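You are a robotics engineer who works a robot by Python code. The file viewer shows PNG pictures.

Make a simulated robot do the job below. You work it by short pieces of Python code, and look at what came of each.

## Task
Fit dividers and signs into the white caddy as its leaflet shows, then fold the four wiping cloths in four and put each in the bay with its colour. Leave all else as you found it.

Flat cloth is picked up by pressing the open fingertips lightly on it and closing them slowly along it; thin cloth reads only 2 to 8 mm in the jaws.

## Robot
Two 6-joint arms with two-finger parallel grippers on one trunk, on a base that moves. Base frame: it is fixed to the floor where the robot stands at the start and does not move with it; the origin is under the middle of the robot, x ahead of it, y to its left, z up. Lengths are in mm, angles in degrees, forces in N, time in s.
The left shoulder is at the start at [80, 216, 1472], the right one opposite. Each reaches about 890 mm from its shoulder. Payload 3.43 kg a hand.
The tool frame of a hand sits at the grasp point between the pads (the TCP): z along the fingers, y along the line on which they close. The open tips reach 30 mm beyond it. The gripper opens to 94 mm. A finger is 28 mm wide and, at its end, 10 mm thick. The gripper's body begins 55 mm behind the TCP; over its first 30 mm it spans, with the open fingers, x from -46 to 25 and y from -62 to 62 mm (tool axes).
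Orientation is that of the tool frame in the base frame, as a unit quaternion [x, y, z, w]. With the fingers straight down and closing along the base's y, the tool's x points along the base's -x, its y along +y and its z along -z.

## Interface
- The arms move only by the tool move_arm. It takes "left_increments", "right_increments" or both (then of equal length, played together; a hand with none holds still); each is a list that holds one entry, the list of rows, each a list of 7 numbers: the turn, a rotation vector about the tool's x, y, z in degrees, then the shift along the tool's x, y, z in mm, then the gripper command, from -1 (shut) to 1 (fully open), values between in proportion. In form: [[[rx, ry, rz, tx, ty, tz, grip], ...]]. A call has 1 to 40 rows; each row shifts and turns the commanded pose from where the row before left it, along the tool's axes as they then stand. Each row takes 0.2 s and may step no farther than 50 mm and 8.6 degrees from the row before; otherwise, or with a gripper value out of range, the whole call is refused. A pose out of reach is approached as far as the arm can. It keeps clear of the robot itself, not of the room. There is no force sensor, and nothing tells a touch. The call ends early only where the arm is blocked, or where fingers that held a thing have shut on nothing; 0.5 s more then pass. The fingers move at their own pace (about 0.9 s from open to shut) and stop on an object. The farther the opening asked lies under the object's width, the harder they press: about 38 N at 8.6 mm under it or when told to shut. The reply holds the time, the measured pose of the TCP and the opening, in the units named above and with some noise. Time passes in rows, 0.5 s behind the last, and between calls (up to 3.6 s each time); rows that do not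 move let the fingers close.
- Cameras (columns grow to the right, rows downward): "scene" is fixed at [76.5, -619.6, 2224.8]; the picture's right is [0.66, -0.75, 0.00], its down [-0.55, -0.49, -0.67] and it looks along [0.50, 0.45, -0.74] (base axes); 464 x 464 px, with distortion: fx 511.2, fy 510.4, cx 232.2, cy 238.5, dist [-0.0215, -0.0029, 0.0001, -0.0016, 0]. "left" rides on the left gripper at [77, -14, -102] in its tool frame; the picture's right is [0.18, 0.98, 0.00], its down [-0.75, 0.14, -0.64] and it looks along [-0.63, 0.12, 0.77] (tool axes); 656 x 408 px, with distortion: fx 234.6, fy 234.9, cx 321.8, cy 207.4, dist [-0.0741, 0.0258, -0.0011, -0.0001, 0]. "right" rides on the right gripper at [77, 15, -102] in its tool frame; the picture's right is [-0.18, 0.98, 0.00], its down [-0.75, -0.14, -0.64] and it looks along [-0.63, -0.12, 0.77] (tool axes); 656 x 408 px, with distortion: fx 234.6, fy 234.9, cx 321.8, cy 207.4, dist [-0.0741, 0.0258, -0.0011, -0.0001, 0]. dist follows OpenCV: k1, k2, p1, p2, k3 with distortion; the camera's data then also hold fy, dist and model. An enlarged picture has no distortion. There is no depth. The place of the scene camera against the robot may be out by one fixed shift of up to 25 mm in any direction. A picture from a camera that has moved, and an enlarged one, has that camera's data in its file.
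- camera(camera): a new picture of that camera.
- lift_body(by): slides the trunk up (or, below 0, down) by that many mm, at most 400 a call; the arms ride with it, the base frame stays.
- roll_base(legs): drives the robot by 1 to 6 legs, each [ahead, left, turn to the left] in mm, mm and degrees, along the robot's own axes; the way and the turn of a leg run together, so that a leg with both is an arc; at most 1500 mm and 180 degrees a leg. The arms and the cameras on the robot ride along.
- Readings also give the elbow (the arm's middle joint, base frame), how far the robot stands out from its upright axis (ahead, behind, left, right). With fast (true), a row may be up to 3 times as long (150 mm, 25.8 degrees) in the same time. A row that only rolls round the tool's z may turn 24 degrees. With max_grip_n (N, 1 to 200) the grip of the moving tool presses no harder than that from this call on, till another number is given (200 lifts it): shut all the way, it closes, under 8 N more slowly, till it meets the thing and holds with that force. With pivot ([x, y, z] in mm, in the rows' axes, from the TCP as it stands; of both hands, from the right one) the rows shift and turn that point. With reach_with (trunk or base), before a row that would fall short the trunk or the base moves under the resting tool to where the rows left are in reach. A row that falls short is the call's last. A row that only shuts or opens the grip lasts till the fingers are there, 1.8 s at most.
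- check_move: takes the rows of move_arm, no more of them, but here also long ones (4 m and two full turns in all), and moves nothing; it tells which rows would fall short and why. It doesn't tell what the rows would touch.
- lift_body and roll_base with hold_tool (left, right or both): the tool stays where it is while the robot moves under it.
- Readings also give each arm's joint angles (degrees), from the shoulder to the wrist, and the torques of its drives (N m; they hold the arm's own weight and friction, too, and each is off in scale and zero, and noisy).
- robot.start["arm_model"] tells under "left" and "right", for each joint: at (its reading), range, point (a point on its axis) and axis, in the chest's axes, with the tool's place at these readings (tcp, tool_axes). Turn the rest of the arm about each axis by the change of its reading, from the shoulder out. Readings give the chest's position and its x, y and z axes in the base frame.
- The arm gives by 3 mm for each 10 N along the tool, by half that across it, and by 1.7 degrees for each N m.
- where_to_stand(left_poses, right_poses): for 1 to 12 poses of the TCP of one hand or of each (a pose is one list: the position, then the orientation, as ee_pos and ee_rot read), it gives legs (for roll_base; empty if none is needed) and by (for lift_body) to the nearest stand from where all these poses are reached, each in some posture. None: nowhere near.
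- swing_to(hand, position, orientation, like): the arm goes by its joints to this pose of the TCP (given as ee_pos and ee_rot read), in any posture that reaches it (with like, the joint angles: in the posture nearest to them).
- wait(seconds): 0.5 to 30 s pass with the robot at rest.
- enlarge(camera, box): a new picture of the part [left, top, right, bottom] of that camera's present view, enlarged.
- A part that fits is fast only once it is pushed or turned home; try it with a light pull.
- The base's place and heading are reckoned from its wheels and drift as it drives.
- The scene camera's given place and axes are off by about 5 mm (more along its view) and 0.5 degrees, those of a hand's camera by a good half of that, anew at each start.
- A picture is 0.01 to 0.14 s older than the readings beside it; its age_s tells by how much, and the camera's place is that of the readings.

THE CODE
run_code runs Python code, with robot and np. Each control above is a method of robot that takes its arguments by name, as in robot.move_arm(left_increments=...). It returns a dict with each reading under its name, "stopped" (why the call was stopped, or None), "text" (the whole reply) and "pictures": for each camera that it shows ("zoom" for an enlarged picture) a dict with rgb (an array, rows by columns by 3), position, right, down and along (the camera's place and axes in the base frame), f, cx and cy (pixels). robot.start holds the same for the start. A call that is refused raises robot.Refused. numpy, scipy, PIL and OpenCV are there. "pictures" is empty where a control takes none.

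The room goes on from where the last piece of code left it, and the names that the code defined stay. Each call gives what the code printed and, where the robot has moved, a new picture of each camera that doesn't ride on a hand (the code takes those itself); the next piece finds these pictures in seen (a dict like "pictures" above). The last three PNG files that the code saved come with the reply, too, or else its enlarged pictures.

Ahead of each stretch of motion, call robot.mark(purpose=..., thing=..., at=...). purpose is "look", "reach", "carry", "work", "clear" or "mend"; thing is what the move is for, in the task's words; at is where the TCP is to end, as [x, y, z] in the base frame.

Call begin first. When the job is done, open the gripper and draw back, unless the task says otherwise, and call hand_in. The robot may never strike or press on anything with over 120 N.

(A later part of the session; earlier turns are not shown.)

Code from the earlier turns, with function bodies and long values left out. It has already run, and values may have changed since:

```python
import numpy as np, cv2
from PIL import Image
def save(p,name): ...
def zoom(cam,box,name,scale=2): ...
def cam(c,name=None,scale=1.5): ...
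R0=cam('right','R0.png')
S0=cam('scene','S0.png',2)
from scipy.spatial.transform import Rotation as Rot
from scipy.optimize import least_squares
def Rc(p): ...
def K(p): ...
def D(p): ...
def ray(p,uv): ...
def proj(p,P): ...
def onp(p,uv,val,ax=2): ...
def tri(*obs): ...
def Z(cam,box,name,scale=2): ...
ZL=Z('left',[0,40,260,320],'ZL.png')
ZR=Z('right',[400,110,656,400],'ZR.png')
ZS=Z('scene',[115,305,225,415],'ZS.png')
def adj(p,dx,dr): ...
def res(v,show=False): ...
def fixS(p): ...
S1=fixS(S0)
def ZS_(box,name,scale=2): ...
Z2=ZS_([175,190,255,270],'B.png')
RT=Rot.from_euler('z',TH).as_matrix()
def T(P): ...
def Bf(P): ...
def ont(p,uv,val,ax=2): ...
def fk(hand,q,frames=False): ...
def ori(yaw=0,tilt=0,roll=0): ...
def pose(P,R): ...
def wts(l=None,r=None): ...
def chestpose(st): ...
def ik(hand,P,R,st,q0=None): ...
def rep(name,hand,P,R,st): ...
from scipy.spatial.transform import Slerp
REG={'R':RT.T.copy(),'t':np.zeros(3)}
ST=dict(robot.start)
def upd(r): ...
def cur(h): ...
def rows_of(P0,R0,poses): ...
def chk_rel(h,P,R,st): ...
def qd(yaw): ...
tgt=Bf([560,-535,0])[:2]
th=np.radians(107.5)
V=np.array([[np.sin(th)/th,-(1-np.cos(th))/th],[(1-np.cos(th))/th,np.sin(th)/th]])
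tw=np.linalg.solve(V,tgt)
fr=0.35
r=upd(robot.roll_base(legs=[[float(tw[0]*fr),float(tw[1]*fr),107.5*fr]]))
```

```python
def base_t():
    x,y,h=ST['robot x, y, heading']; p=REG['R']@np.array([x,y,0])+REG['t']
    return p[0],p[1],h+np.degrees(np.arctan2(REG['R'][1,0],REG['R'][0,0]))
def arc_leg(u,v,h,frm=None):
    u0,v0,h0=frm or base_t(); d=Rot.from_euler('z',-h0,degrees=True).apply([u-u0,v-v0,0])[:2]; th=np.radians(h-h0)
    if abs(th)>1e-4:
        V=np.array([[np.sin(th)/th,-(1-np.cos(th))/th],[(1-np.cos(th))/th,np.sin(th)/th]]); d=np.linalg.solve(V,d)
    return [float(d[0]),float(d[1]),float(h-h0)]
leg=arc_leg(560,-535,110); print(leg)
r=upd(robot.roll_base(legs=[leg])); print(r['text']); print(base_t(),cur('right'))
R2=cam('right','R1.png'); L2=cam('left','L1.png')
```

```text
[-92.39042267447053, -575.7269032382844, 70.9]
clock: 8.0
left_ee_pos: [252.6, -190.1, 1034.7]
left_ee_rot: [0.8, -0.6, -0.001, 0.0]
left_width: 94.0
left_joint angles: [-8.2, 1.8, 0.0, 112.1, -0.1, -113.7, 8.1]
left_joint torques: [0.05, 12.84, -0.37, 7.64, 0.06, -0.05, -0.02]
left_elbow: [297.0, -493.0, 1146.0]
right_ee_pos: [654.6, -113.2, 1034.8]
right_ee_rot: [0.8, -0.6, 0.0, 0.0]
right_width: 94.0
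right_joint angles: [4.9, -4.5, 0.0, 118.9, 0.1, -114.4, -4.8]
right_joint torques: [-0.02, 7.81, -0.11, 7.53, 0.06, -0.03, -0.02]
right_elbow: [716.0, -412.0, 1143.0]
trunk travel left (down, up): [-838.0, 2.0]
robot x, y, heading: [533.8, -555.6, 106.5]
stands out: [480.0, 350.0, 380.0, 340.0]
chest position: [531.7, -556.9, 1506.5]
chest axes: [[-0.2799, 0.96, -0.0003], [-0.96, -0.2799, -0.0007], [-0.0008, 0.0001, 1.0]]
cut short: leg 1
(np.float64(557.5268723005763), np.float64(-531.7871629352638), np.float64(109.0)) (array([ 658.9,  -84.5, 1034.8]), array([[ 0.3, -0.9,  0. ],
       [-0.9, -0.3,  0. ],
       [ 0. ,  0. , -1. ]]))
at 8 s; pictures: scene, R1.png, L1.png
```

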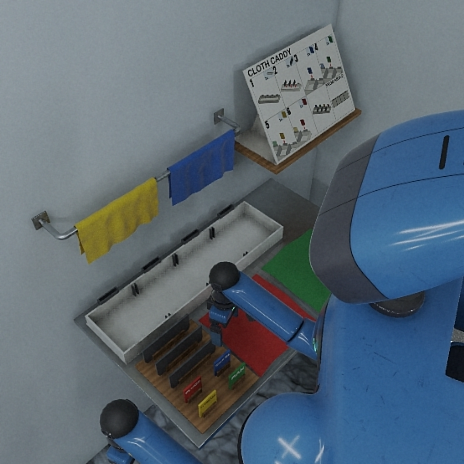

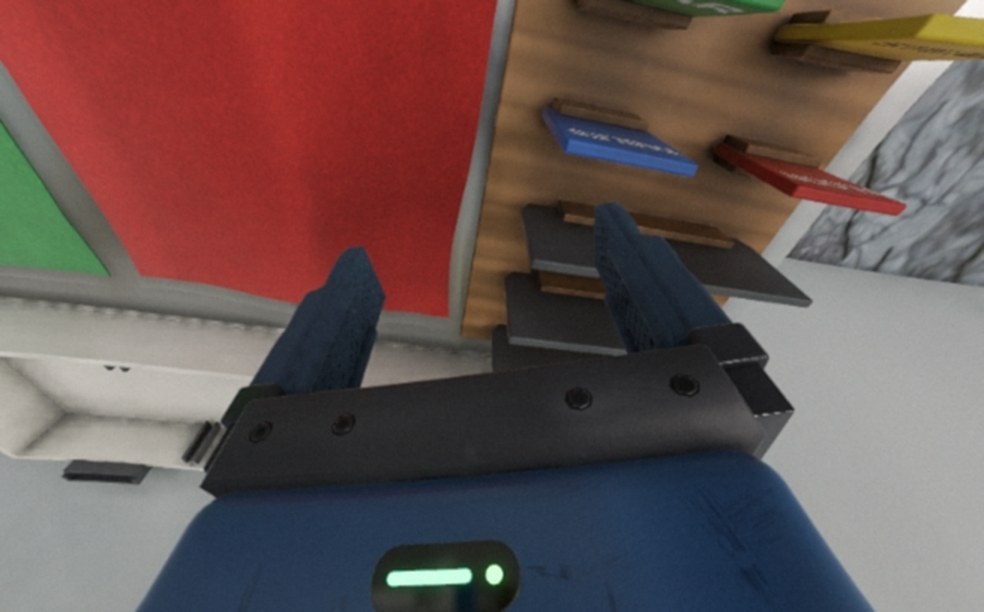

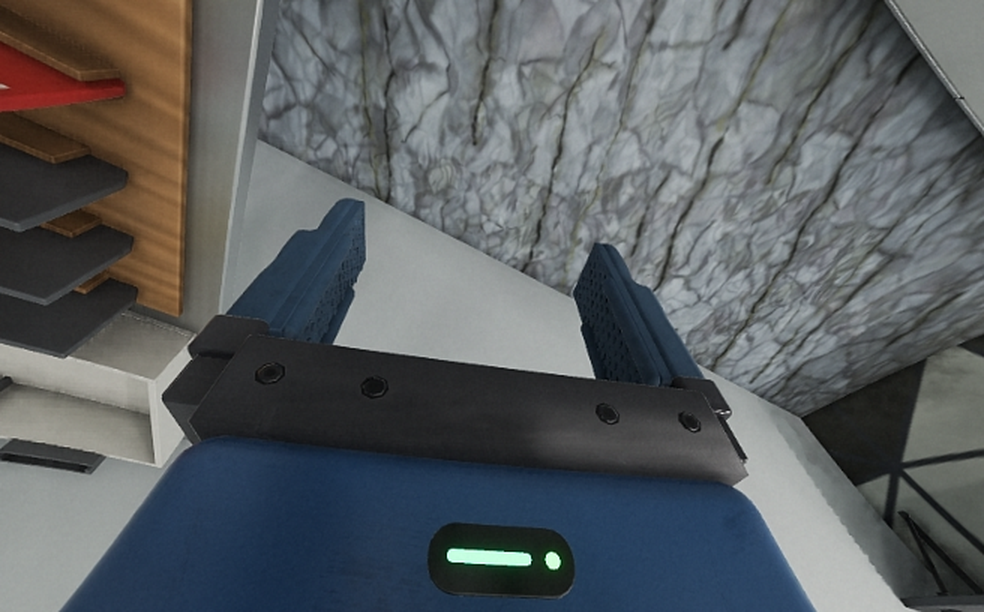

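```python
print(r['stopped'], [k for k in r.keys()])
rr=robot.camera(camera='right'); print(rr.keys()); print(rr['text'])
def ZH(h,box,name,scale=2):
    o=robot.enlarge(camera=h,box=box); upd(o); p=dict(o['pictures']['zoom'])
    im=Image.fromarray(p['rgb']); im=im.resize((int(im.width*scale),int(im.height*scale)),Image.LANCZOS)
    if name: im.save(name)
    p['f']*=scale; p['cx']=(p['cx']+.5)*scale-.5; p['cy']=(p['cy']+.5)*scale-.5; p['rgb']=np.array(im); p.pop('fy',None)
    p['hand']=h; p['ee_pos']=np.array(ST[h+'_ee_pos']); p['ee_rot']=np.array(ST[h+'_ee_rot'])
    return p
RA=ZH('right',[290,0,620,250],'A.png'); RB=ZH('right',[0,160,200,330],'B.png'); SA=ZS_([135,305,255,425],'C.png')
print(repr(RA['position']),[float(x) for x in RA['right']],RA['ee_rot'].tolist())
```

```text
None ['stopped', 'text', 'clock', 'left_ee_pos', 'left_ee_rot', 'left_width', 'left_joint angles', 'left_joint torques', 'left_elbow', 'right_ee_pos', 'right_ee_rot', 'right_width', 'right_joint angles', 'right_joint torques', 'right_elbow', 'trunk travel left (down, up)', 'robot x, y, heading', 'stands out', 'chest position', 'chest axes', 'cut short', 'pictures']
dict_keys(['stopped', 'text', 'taken', 'pictures'])
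taken
array([ 661.9, -191.6, 1136. ]) [-0.9954, -0.096, 0.0017] [0.8, -0.6, 0.0, 0.0]
at 8 s; pictures: A.png, B.png, C.png
```

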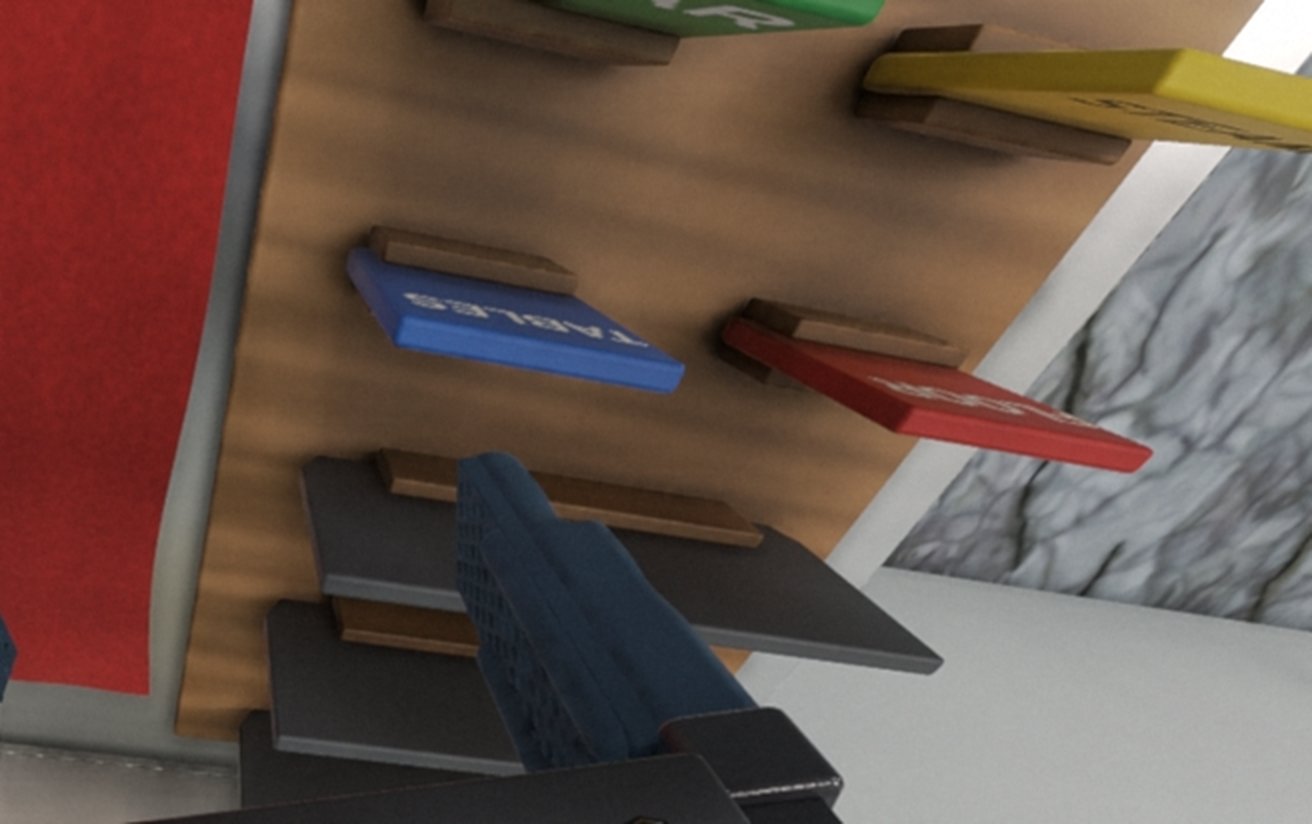

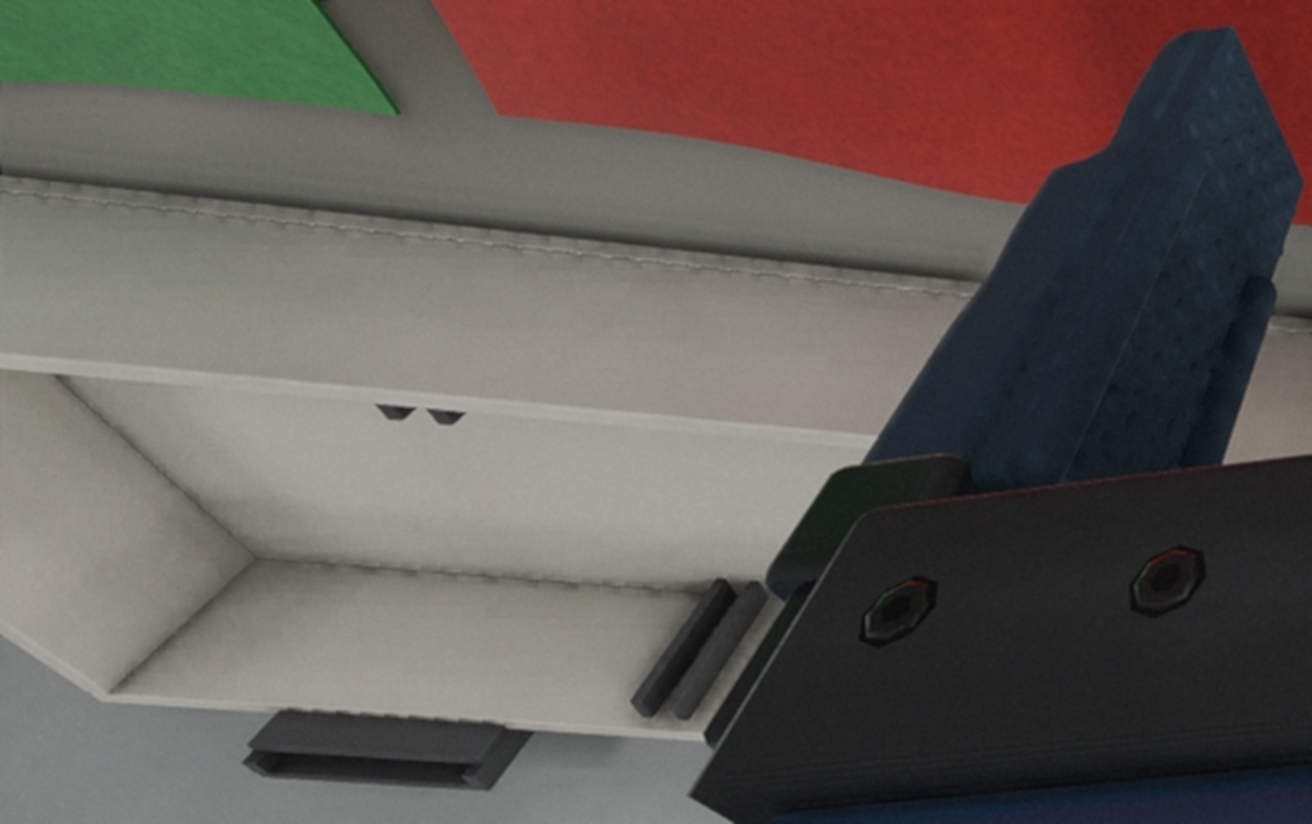

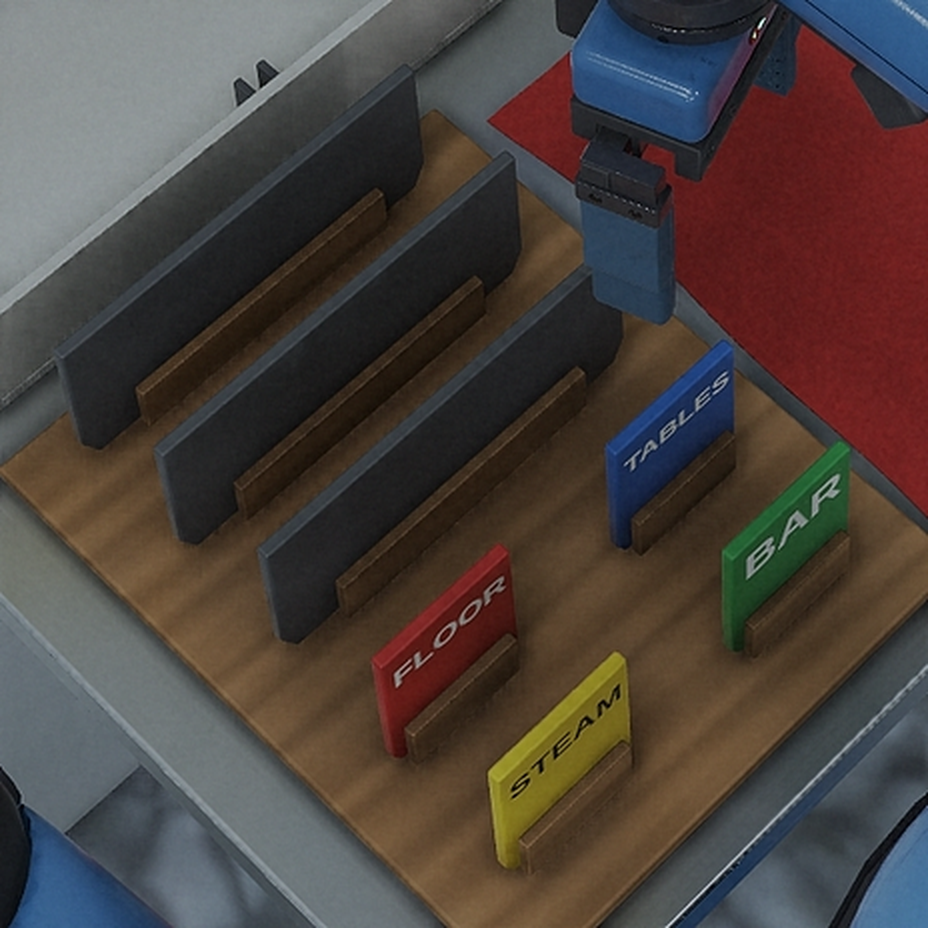

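```python
def unfix(p):  # raw scene picture from a fixS'd one
    q=dict(p); q['position']=np.array(S0['position'],float)
    for k in('right','down','along'): q[k]=np.array(S0[k],float)
    return q
OBS=[]  # (landmark, camname, stand, pic, uv, sigma_px)
def add(c,st,p,d,s=1.5):
    if c=='S': p=unfix(p)
    for k,uv in d.items(): OBS.append((k,c,st,p,uv,s))
add('L',0,ZL,dict(d2n=(15,352),d2f=(335,760),d3f=(160,742),d1n=(318,403),cfn=(543,240),cfnb=(645,170),bbn=(570,197)),3)
add('R',0,ZR,dict(d2n=(1285,268),d2f=(970,580),d1f=(1113,572),d3n=(1041,294),bfn=(420,136)),3)
add('S',0,ZS,dict(d2n=(341,490),d2f=(724,166),d1f=(614,71),d3f=(836,264),d1n=(231,386),d3n=(455,602),cfn=(73,415),cfnb=(100,502),bbn=(168,512),bbf=(643,118),r1=(700,132)),2)
add('S',0,SA,dict(bn=(611,450),bf=(729,344),rn=(376,664),rf=(505,548),yn=(493,775),yf=(622,656),gn=(728,552),gf=(846,446)),1.5)
add('S',0,Z2,dict(cbf_in=(806,141),h4f=(651,159),h4n=(490,274),cbf_fl=(802,260)),2)
add('S',0,S0,dict(r2=(514/2,548/2),g1=(524/2,537/2)),.6)
add('R',1,RA,dict(bf=(401,331),bn=(679,378),rf=(904,419),rn=(1144,461),d3f=(322,585),d3n=(937,667),d2f=(274,744),bbf=(176,736),r1=(149,694),yf=(1172,71)),2.5)
add('R',1,RB,dict(r2=(499,114),g1=(400,115),cbf_in=(108,692),h4f=(264,778),h4n=(490,788),cbf_fl=(256,559)),3)
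NST=2
def campose(c,st,p,v):
    R=Rc(p).T; t=np.array(p['position'],float)   # cam->reported
    if c=='S': return Rot.from_rotvec(np.radians(v[3:6])).as_matrix()@R, t+v[:3]
    o=6 if c=='L' else 12
    t=t+R@v[o:o+3]; R=R@Rot.from_rotvec(np.radians(v[o+3:o+6])).as_matrix()
    if st>0:
        w=v[18+4*(st-1):22+4*(st-1)]; Rz=Rot.from_euler('z',w[3],degrees=True).as_matrix(); c0=np.array([600,-500,0.])
        t=Rz@(t-c0)+c0+w[:3]; R=Rz@R
    return R,t
def corr(c,st,p,v=None):
    v=BV if v is None else v
    if c=='S': p=unfix(p)
    R,t=campose(c,st,p,v); q=dict(p); R=RT.T@R; q['position']=RT.T@t; q['right'],q['down'],q['along']=R.T; return q   # in TABLE frame
def bundle(show=True):
    global BV,LM
    names=[n for n in dict.fromkeys(o[0] for o in OBS) if sum(o[0]==n for o in OBS)>1]
    ob=[o for o in OBS if o[0] in names]; nv=18+4*(NST-1)
    nrm=[cv2.undistortPointsIter(np.array([[o[4]]],float),K(o[3]),D(o[3]),None,None,(3,50,1e-9))[0,0] for o in ob]
    pr=np.r_[[15]*3,[.4]*3,[2]*3,[.25]*3,[2]*3,[.25]*3,[20,20,.7,2]*(NST-1)]
    X0=[tri(*[(o[3],o[4]) for o in ob if o[0]==n])[0] for n in names]
    def f(x):
        v=x[:nv];X=x[nv:].reshape(-1,3);out=[];cache={}
        for o,n in zip(ob,nrm):
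            key=id(o[3])
            if key not in cache: cache[key]=campose(o[1],o[2],o[3],v)
            R,t=cache[key];Q=R.T@(X[names.index(o[0])]-t); out+=list((Q[:2]/Q[2]-n)*o[3]['f']/o[5])
        return np.r_[out,v/pr]
    s=least_squares(f,np.r_[np.zeros(nv),np.ravel(X0)],loss='soft_l1',f_scale=1.5)
    BV=s.x[:nv]; LM={n:T(X) for n,X in zip(names,s.x[nv:].reshape(-1,3))}
    if show:
        with np.printoptions(precision=2): print('S',BV[:6],'L',BV[6:12],'R',BV[12:18],'st',BV[18:])
        e=s.fun[:2*len(ob)].reshape(-1,2)
        for n in names: print(n,LM[n],[f'{o[1]}{o[2]}:{np.linalg.norm(x):.1f}' for o,x in zip(ob,e) if o[0]==n])
bundle()
def setreg(st):
    w=BV[18+4*(st-1):22+4*(st-1)]; Rz=Rot.from_euler('z',w[3],degrees=True).as_matrix(); c0=np.array([600,-500,0.])
    REG['R']=RT.T@Rz; REG['t']=RT.T@(c0+w[:3]-Rz@c0)
setreg(1); print(cur('right'),base_t())
```

```text
S [  3.97  -8.95 -10.32   0.11  -0.08  -0.2 ] L [ 0.43  0.14 -0.06 -0.02  0.04 -0.05] R [-0.28  0.11  0.06  0.08  0.06  0.07] st [-5.92  5.76 -0.01  0.84]
d2n [451.7  -8.6 982.2] ['L0:0.0', 'R0:0.0', 'S0:0.1']
d2f [619.8  -9.  982.3] ['L0:0.3', 'R0:0.4', 'S0:0.3', 'R1:0.5']
d3f [619.1 -63.7 982.2] ['L0:0.0', 'S0:0.3', 'R1:0.3']
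d1n [451.4  45.8 982.1] ['L0:0.2', 'S0:0.2']
cfn [414.7  86.8 960.1] ['L0:0.0', 'S0:0.0']
cfnb [414.7  86.4 902.9] ['L0:0.5', 'S0:0.4']
bbn [427.2  65.7 904.9] ['L0:0.6', 'S0:0.5']
d1f [620.5  45.8 981.9] ['R0:0.2', 'S0:0.1']
d3n [450.8 -64.6 983.5] ['R0:0.1', 'S0:0.1', 'R1:0.0']
bbf [643.8  62.6 909.9] ['S0:0.0', 'R1:0.1']
r1 [657.2  47.5 902. ] ['S0:0.0', 'R1:0.0']
bn [ 559.9 -123.1  983.5] ['S0:0.5', 'R1:0.5']
bf [ 618.2 -123.3  983.3] ['S0:0.2', 'R1:0.2']
rn [ 450.  -122.4  983.2] ['S0:0.3', 'R1:0.3']
rf [ 508.9 -122.8  983.3] ['S0:0.1', 'R1:0.1']
yf [ 508.5 -179.5  983.9] ['S0:0.3', 'R1:0.2']
cbf_in [1092.7  260.7  959.2] ['S0:0.1', 'R1:0.1']
h4f [1040.8  276.9  976.6] ['S0:0.0', 'R1:0.1']
h4n [973.3 278.1 975.3] ['S0:0.3', 'R1:0.4']
cbf_fl [1091.3  260.   909.4] ['S0:0.0', 'R1:0.0']
r2 [912.9  38.7 905.2] ['S0:0.6', 'R1:0.2']
g1 [943.1  46.3 900.9] ['S0:1.7', 'R1:0.4']
(array([ 647.1,  -78.5, 1034.8]), array([[ 0.3, -0.9,  0. ],
       [-0.9, -0.3,  0. ],
       [ 0. ,  0. , -1. ]])) (np.float64(552.2233496288947), np.float64(-527.2124349839804), np.float64(109.83806171393636))
at 8 s; pictures: none, as the robot has not moved
```

```python
def G(w): return float(np.clip(w/47-1,-1,1))
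GRIP={'left':1.0,'right':1.0}; CMD={}
def ang(Ra,Rb): return np.degrees(Rot.from_matrix(Ra.T@Rb).magnitude())
def dense(P0,R0,g0,wps,blend):
    Ps=[np.array(P0,float)];Rs=[R0];gs=[g0]
    for w in wps:
        Ps.append(np.array(w[0],float)); Rs.append(Rs[-1] if len(w)<2 or w[1] is None else w[1]); gs.append(gs[-1] if len(w)<3 or w[2] is None else w[2])
    n=len(Ps)-1; N=60; s=np.linspace(0,n,n*N+1)
    P=np.array([np.interp(s,range(n+1),np.array(Ps)[:,k]) for k in range(3)]).T
    for i in range(1,n):
        la=np.linalg.norm(Ps[i]-Ps[i-1]); lb=np.linalg.norm(Ps[i+1]-Ps[i])
        if la<1e-6 or lb<1e-6 or blend<=0: continue
        ka=int(min(.5,blend/la)*N); kb=int(min(.5,blend/lb)*N)
        if ka<1 or kb<1: continue
        a=P[i*N-ka].copy(); b=P[i*N+kb].copy()
        t=np.r_[np.linspace(0,.5,ka+1),np.linspace(.5,1,kb+1)[1:]][:,None]
        P[i*N-ka:i*N+kb+1]=(1-t)**2*a+2*t*(1-t)*Ps[i]+t**2*b
    R=Slerp(range(n+1),Rot.from_matrix(np.array(Rs)))(s)
    return P,R,np.interp(s,range(n+1),gs)
def plan(paths,step=42,rstep=7.8,blend=40,ease=True,fromcmd=False):
    Dn={}
    for h,w in paths.items():
        P0,R0=CMD[h] if (fromcmd and h in CMD) else cur(h); Dn[h]=dense(P0,R0,GRIP[h],w,blend)
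    cost=np.max([np.maximum(np.linalg.norm(np.diff(P,axis=0),axis=1)/step,np.degrees((R[:-1].inv()*R[1:]).magnitude())/rstep) for P,R,g in Dn.values()],axis=0)+1e-6
    c=np.r_[0,np.cumsum(cost)]; L=c[-1]
    n=max(1,int(np.ceil(L+(1.0 if ease and L>1.2 else 0)))); w=np.ones(n)
    if ease and n>=3: w[0]=w[-1]=.5
    tt=np.cumsum(w)/w.sum()*L; idx=np.interp(tt,c,np.arange(len(c)))
    out={}
    for h,(P,R,g) in Dn.items():
        k=np.arange(len(P)); RR=Slerp(k,R)(idx).as_matrix()
        out[h]=(P[0],R[0].as_matrix(),[(np.array([np.interp(i,k,P[:,j]) for j in range(3)]),Rm,float(np.interp(i,k,g))) for i,Rm in zip(idx,RR)])
    return out
def run(pl,check=False,**kw):
    rows={h:rows_of(*v) for h,v in pl.items()}; n=len(next(iter(rows.values())))
    if check:
        print(n,'rows:',robot.check_move(**{h+'_increments':[x[:40]] for h,x in rows.items()})['text']); return
    for a in range(0,n,40):
        r=upd(robot.move_arm(**{h+'_increments':[x[a:a+40]] for h,x in rows.items()},**kw))
        extra=[k for k in r if k not in robot.start]
        if r['stopped'] or extra: print('!!',r['stopped'],{k:r[k] for k in extra})
        if r['stopped']: break
    for h,v in pl.items():
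        CMD[h]=v[2][-1][:2]; GRIP[h]=v[2][-1][2]; P,R=cur(h)
        with np.printoptions(precision=2): print(f"t={ST['clock']} {h} n={n} at",P,'err',P-CMD[h][0],'rot',Rot.from_matrix(R@CMD[h][1].T).as_rotvec(degrees=True),'w',ST[h+'_width'],'chest',ST['chest position'][2])
    return r
def go(h,wps,check=False,step=42,rstep=7.8,blend=40,ease=True,fromcmd=False,**kw):
    return run(plan({h:wps},step,rstep,blend,ease,fromcmd),check,**kw)
def grip(h,w,n=1,**kw):
    hs=[h] if isinstance(h,str) else h
    r=upd(robot.move_arm(**{x+'_increments':[[[0,0,0,0,0,0,G(w)]]*n] for x in hs},**kw))
    for x in hs: GRIP[x]=G(w); print(f"t={ST['clock']}",x,'w',ST[x+'_width'],cur(x)[0],r['stopped'])
    return r
def mark(purpose,thing,P): robot.mark(purpose=purpose,thing=thing,at=[float(x) for x in REG['R'].T@(np.array(P,float)-REG['t'])])
RP=ori(90,15); RI=ori(0,15)
w=[([536,45.8,1030],RP,G(32))]
go('right',w,check=True)
mark('reach','divider',[536,45.8,985]); go('right',w)
print(ST['right_joint angles'])
RC=ZH('right',[0,0,656,260],'A.png'); RD=ZH('right',[230,90,430,250],'B.png'); 
```

```text
11 rows: every row is in reach
!! None {"right joints allow a turn about the tool's z of": [240.0, -100.0]}
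t=10.8 right n=11 at [ 536.82   45.96 1030.09] err [0.82 0.16 0.09] rot [ 0.25  0.07 -0.05] w 31.4 chest 1506.6
[1.7, 15.8, 0.0, 91.8, 14.6, -102.2, -68.4]
at 11 s; pictures: scene, A.png, B.png
```

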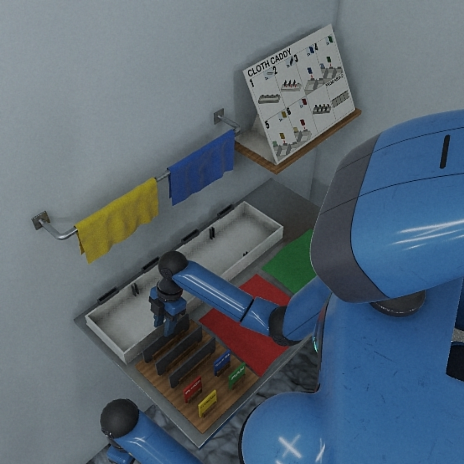

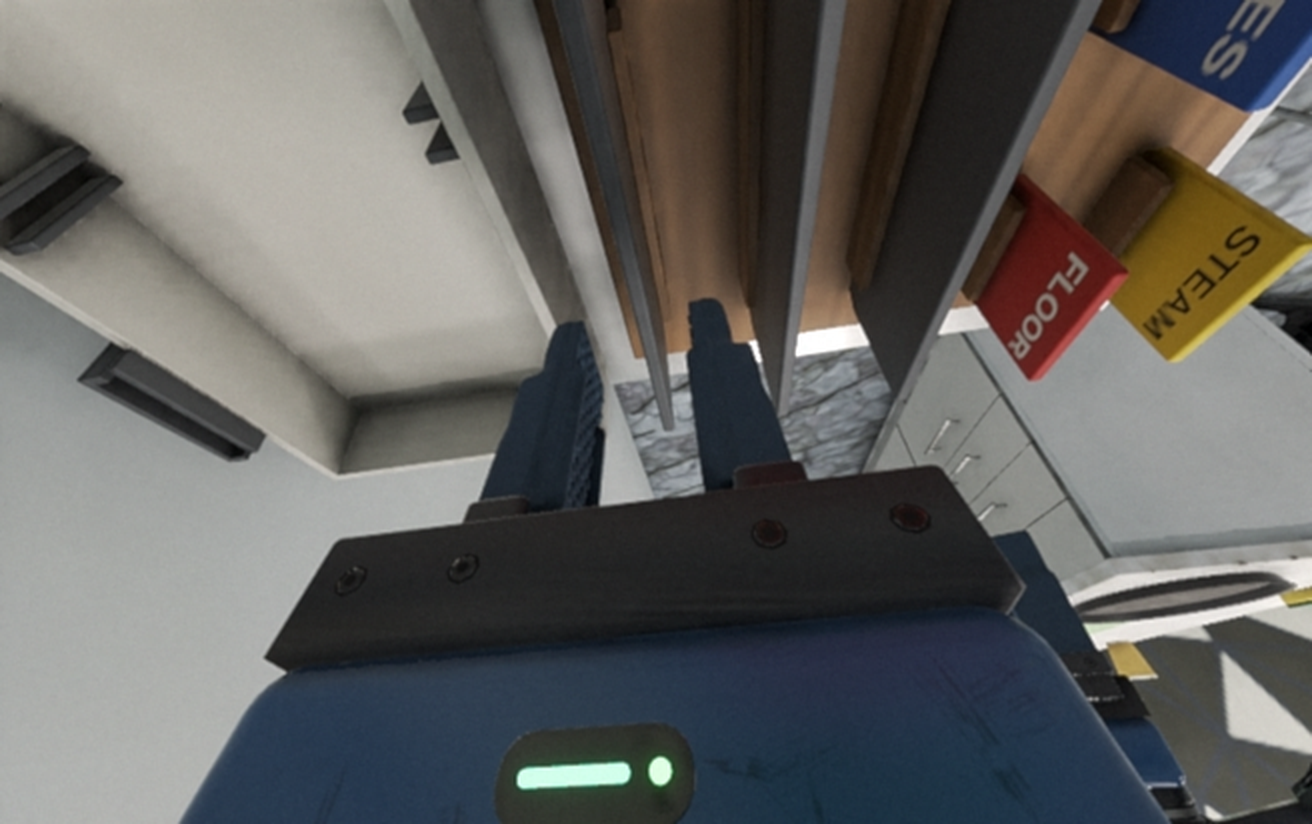

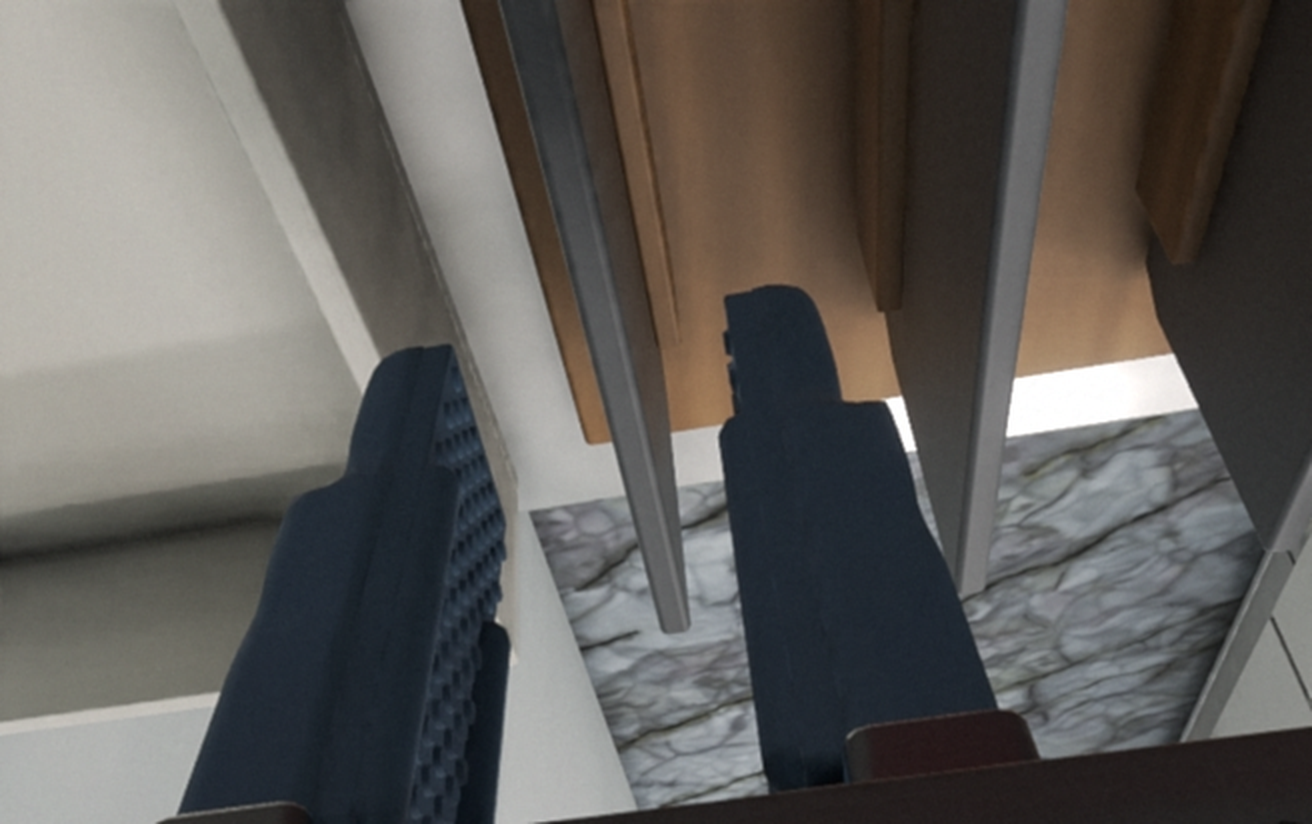

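```python
add('R',1,RD,dict(d1n=(676,631),d2n=(973,594),d3n=(1279,551),bbn=(590,444)),3)
add('R',1,RC,dict(rn=(1033,376),rf=(1123,272),yn=(1170,356),bn=(1253,106)),2.5)
bundle(); setreg(1)
def tool(p,uv,val,ax):   # pixel -> tool frame using corrected camera
    h=p['hand']; q=corr(h[0].upper(),STN,p); o,d=ray(q,uv); P=REG['R']@p['ee_pos']+REG['t']; R=REG['R']@Rot.from_quat(p['ee_rot']).as_matrix()
    o=R.T@(o-P); d=R.T@d; return o+d*(val-o[ax])/d[ax]
STN=1
print('tips',tool(RD,(452,345),30,2),tool(RD,(724,296),30,2))
print('tips94',tool(RA,(458,462),30,2),tool(RB,(1230,28),30,2))
q=corr('R',1,RD)
print('div edges',[onp(q,uv,982) for uv in [(500,0),(560,0),(662,630),(690,628)]], cur('right'))
```

```text
S [  2.29 -10.61  -3.14   0.07  -0.06  -0.28] L [ 0.37  0.69  0.07  0.09  0.12 -0.18] R [0.05 0.17 0.67 0.13 0.03 0.21] st [-2.81  5.16 -0.13  0.87]
d2n [452.4  -8.8 982.3] ['L0:0.6', 'R0:0.4', 'S0:0.3', 'R1:1.2']
d2f [622.   -8.8 981.5] ['L0:0.7', 'R0:0.8', 'S0:0.2', 'R1:0.8']
d3f [621.3 -63.9 981.5] ['L0:0.3', 'S0:0.6', 'R1:0.6']
d1n [452.3  46.1 982. ] ['L0:0.6', 'S0:0.2', 'R1:0.7']
cfn [415.1  87.  960.6] ['L0:0.2', 'S0:0.2']
cfnb [415.1  86.6 903.3] ['L0:0.4', 'S0:0.3']
bbn [427.5  65.6 905.8] ['L0:0.9', 'S0:0.7', 'R1:0.6']
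d1f [622.5  46.4 981.1] ['R0:0.1', 'S0:0.1']
d3n [451.8 -63.7 982.3] ['R0:0.6', 'S0:0.6', 'R1:0.6', 'R1:0.9']
bbf [646.4  63.7 907.7] ['S0:0.0', 'R1:0.1']
r1 [659.9  48.5 899.7] ['S0:0.0', 'R1:0.0']
bn [ 561.7 -122.8  981.1] ['S0:0.7', 'R1:0.9', 'R1:0.9']
bf [ 620.4 -123.3  981.6] ['S0:0.3', 'R1:0.2']
rn [ 451.1 -122.1  981.5] ['S0:0.3', 'R1:0.3', 'R1:1.4']
rf [ 510.4 -122.7  981.8] ['S0:0.2', 'R1:0.3', 'R1:0.3']
yn [ 451.8 -178.   980.2] ['S0:0.2', 'R1:0.3']
yf [ 509.9 -179.7  982.4] ['S0:0.4', 'R1:0.3']
cbf_in [1099.   262.9  956.5] ['S0:0.1', 'R1:0.1']
h4f [1046.8  279.3  974. ] ['S0:0.0', 'R1:0.1']
h4n [978.7 280.5 972.8] ['S0:0.3', 'R1:0.4']
cbf_fl [1097.5  262.2  906.3] ['S0:0.0', 'R1:0.0']
r2 [917.5  39.4 902.4] ['S0:0.6', 'R1:0.2']
g1 [947.9  47.1 898.1] ['S0:1.7', 'R1:0.4']
tips [ 13.4 -16.8  30. ] [13.5 16.6 30. ]
tips94 [13.5 48.2 30. ] [ 14.4 -48.2  30. ]
div edges [array([576.6,  48. , 982. ]), array([575.2,  41.8, 982. ]), array([453.8,  48.9, 982. ]), array([453.2,  43.6, 982. ])] (array([ 539.6,   45.5, 1030. ]), array([[ 1. , -0. , -0.3],
       [ 0. , -1. ,  0. ],
       [-0.3, -0. , -1. ]]))
at 11 s; pictures: none, as the robot has not moved
```

```python
_run=run
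def run(pl,check=False,**kw):
    rows={h:rows_of(*v) for h,v in pl.items()}; n=len(next(iter(rows.values())))
    if check:
        print(n,'rows:',robot.check_move(**{h+'_increments':[x[:40]] for h,x in rows.items()})['text']); return
    for a in range(0,n,40):
        r=upd(robot.move_arm(**{h+'_increments':[x[a:a+40]] for h,x in rows.items()},**kw))
        extra=[k for k in r if k not in robot.start and 'allow a turn' not in k]
        if r['stopped'] or extra: print('!!',r['stopped'],{k:r[k] for k in extra})
        if r['stopped']: break
    for h,v in pl.items():
        CMD[h]=v[2][-1][:2]; GRIP[h]=v[2][-1][2]; P,R=cur(h)
        with np.printoptions(precision=2): print(f"t={ST['clock']} {h} n={n} at",P,'err',P-CMD[h][0],'rot',Rot.from_matrix(R@CMD[h][1].T).as_rotvec(degrees=True),'w',ST[h+'_width'],'chest',ST['chest position'][2])
    return r
go('right',[([537,45.6,984],RP,G(24))],step=25)
grip('right',0)
print(ST['right_joint torques'])
mark('carry','divider',[588,175,985])
go('right',[([537,45.6,1068],RP),([550,66,1072],ori(70,15)),([588,120,1070],RI)],blend=15)
print(ST['right_joint torques'])
RE=ZH('right',[0,0,656,260],'A.png'); RF=ZH('right',[200,0,420,140],'B.png'); SB=ZS_([100,255,200,355],'C.png')
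```

```text
t=11.8 right n=3 at [537.13  45.7  983.47] err [ 0.13  0.1  -0.53] rot [-0.09 -0.06  0.03] w 23.7 chest 1506.6
t=12.6 right w 9.2 [537.2  45.9 984. ] None
[0.05, 14.61, -0.29, 7.89, 0.42, 0.13, -0.05]
!! stopped in row 8 (right hand): the held thing left the tool; the commanded pose is now the measured one {'stopped in row 8 (right hand)': 'the held thing left the tool; the commanded pose is now the measured one'}
t=14.4 right n=15 at [ 557.32   76.95 1070.97] err [-30.68 -43.05   0.97] rot [-0.13  0.18 55.98] w 0.0 chest 1506.6
[-0.38, 14.84, -0.19, 7.87, 0.2, 0.35, -0.05]
at 15 s; pictures: scene, A.png, B.png, C.png
```

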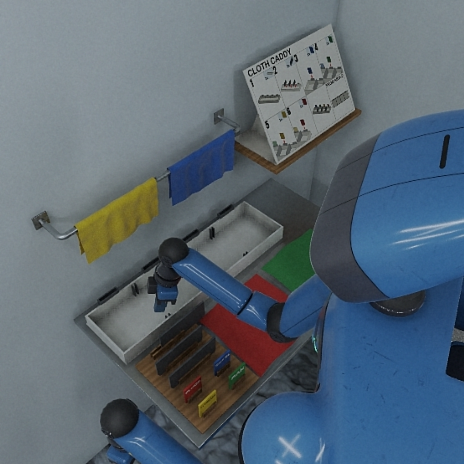

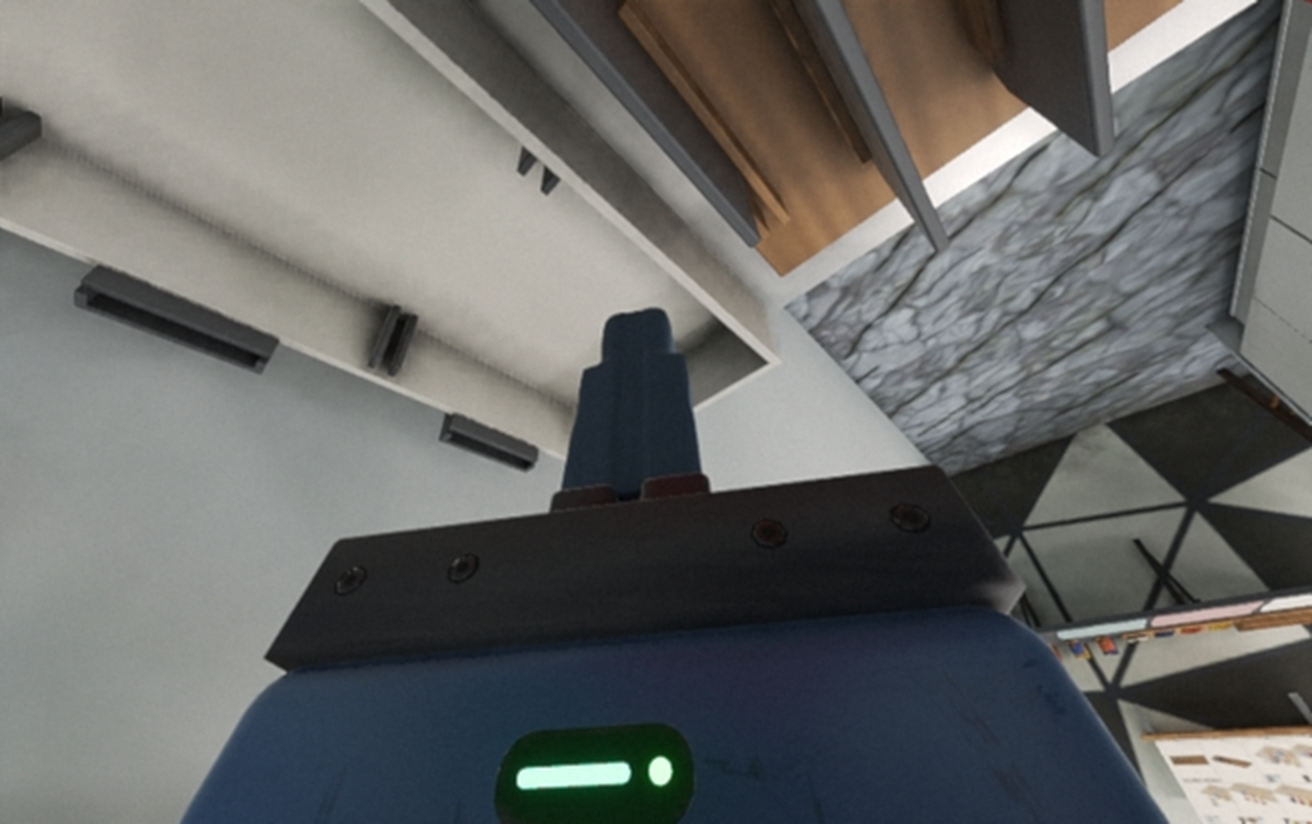

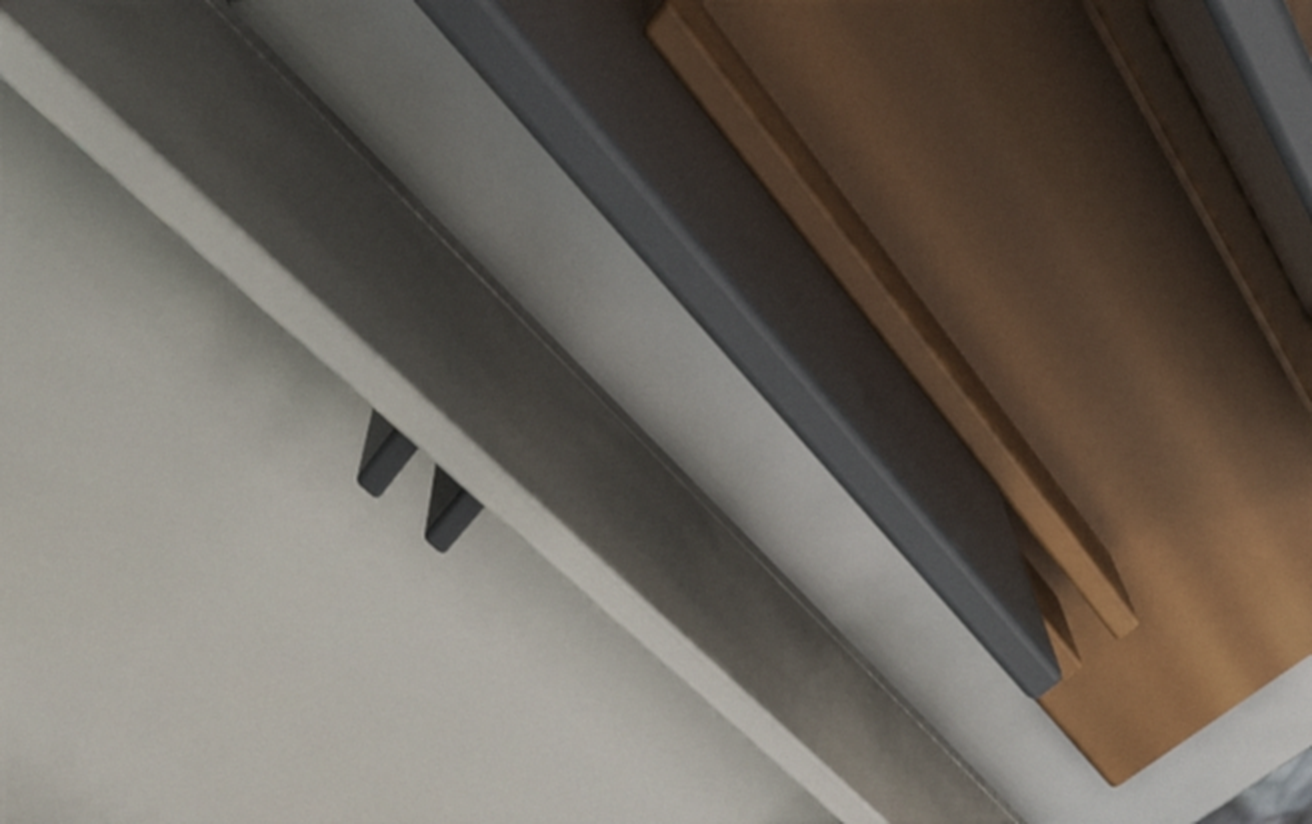

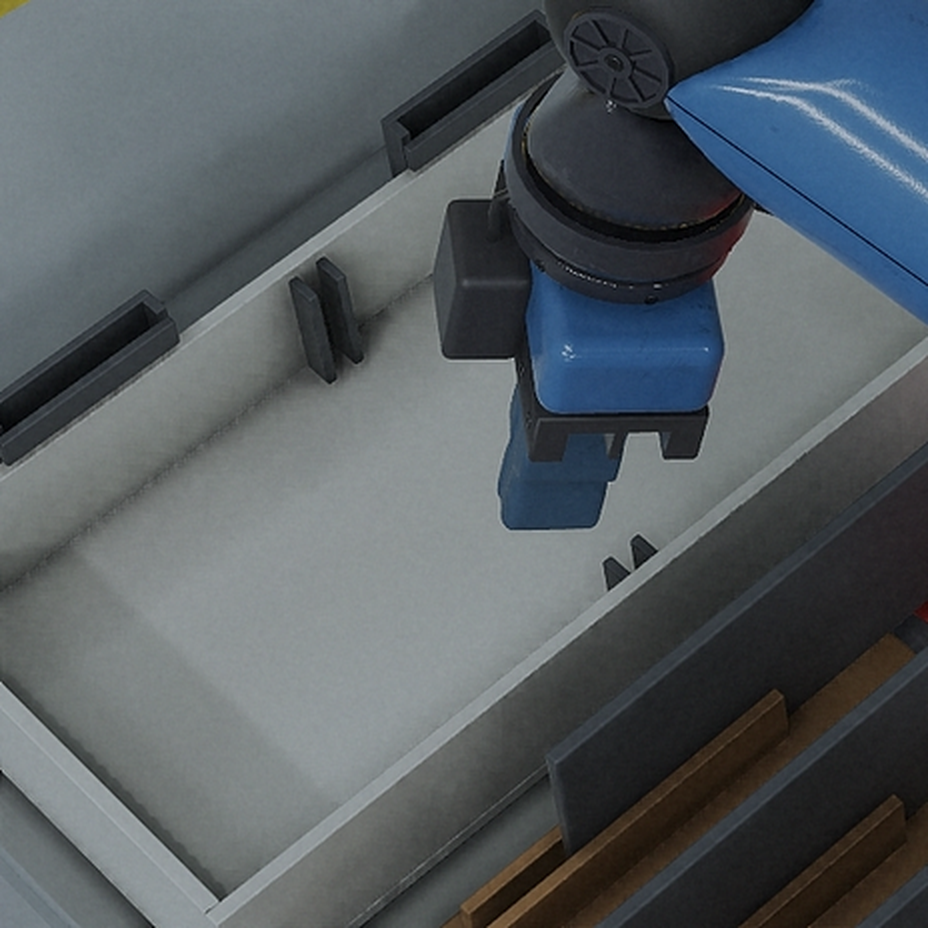

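```python
print(r['text'] if 0 else '')
SC_=ZS_([140,295,230,385],'A.png')
RG=ZH('right',[200,0,560,150],'B.png')
qs=corr('S',0,SB); qr=corr('R',1,RF)
print('near top',tri((qs,(552,757)),(qr,(1046,690))))
print([onp(qr,uv,982) for uv in [(415,0),(490,0),(1033,697),(1060,680)]])
print(cur('right'),ST['right_width'])
```

```text
near top (array([514.3,  45.6, 982.7]), [0.1, 0.1])
[array([621.9,  47.2, 982. ]), array([616.9,  42.2, 982. ]), array([514.2,  47.6, 982. ]), array([513.7,  43.4, 982. ])]
(array([ 557.3,   76.9, 1071. ]), array([[ 0.8, -0.6, -0.2],
       [-0.5, -0.8,  0.1],
       [-0.3,  0. , -1. ]])) 0.0
at 15 s; pictures: A.png, B.png
```

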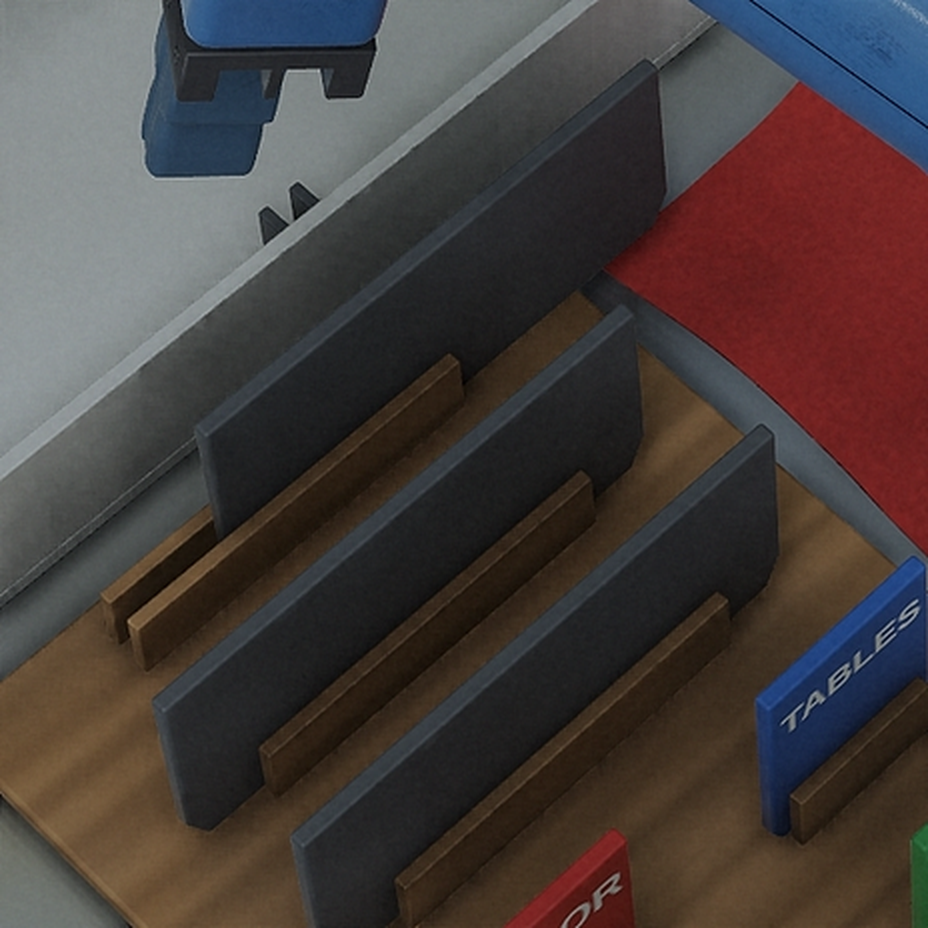

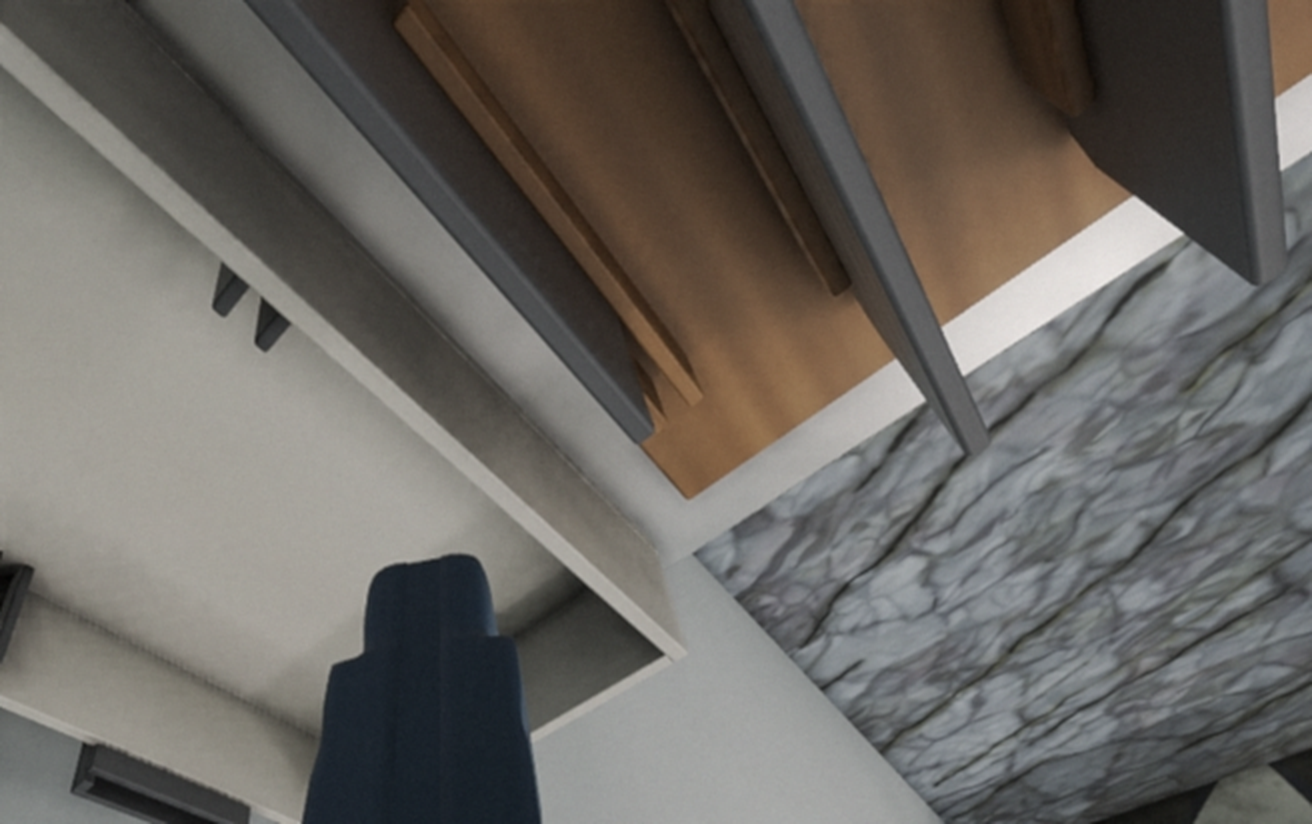

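```python
mark('mend','divider',[599,45.5,970])
go('right',[([599,45.5,1030],RP,G(30)),([599,45.5,970],RP,G(30))],step=32,blend=20)
r=grip('right',0,n=1,max_grip_n=30); print(r['text'])
RA2=ZH('right',[200,0,460,200],'A.png'); SC2=ZS_([140,280,230,370],'B.png')
print(robot.camera(camera='right')['text'])
```

```text
t=16.8 right n=8 at [599.04  45.54 970.07] err [0.04 0.04 0.07] rot [ 0.    0.17 -0.1 ] w 30.3 chest 1506.6
t=17.9 right w 9.6 [599.4  45.7 970.4] None
clock: 17.9
left_ee_pos: [253.6, -190.1, 1035.0]
left_ee_rot: [0.8, -0.6, -0.001, 0.0]
left_width: 94.0
left_joint angles: [-8.2, 1.8, 0.0, 112.1, -0.1, -113.7, 8.1]
left_joint torques: [0.05, 12.36, -0.19, 7.72, -0.04, -0.03, 0.04]
left_elbow: [297.0, -493.0, 1146.0]
right_ee_pos: [611.5, 14.2, 970.5]
right_ee_rot: [0.991, -0.03, -0.132, -0.004]
right_width: 9.6
right_joint angles: [9.3, 12.5, 0.0, 85.5, 15.0, -95.0, -77.9]
right_joint torques: [-0.65, 14.02, -0.54, 7.34, 0.31, 0.08, 0.06]
right_elbow: [704.0, -306.0, 1161.0]
right joints allow a turn about the tool's z of: [250.0, -90.0]
trunk travel left (down, up): [-838.0, 2.0]
robot x, y, heading: [533.9, -555.7, 106.4]
stands out: [580.0, 350.0, 380.0, 350.0]
chest position: [532.9, -557.0, 1506.6]
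chest axes: [[-0.2796, 0.9601, 0.0], [-0.9601, -0.2796, 0.0], [0.0, 0.0, 1.0]]
taken
at 18 s; pictures: scene, A.png, B.png
```

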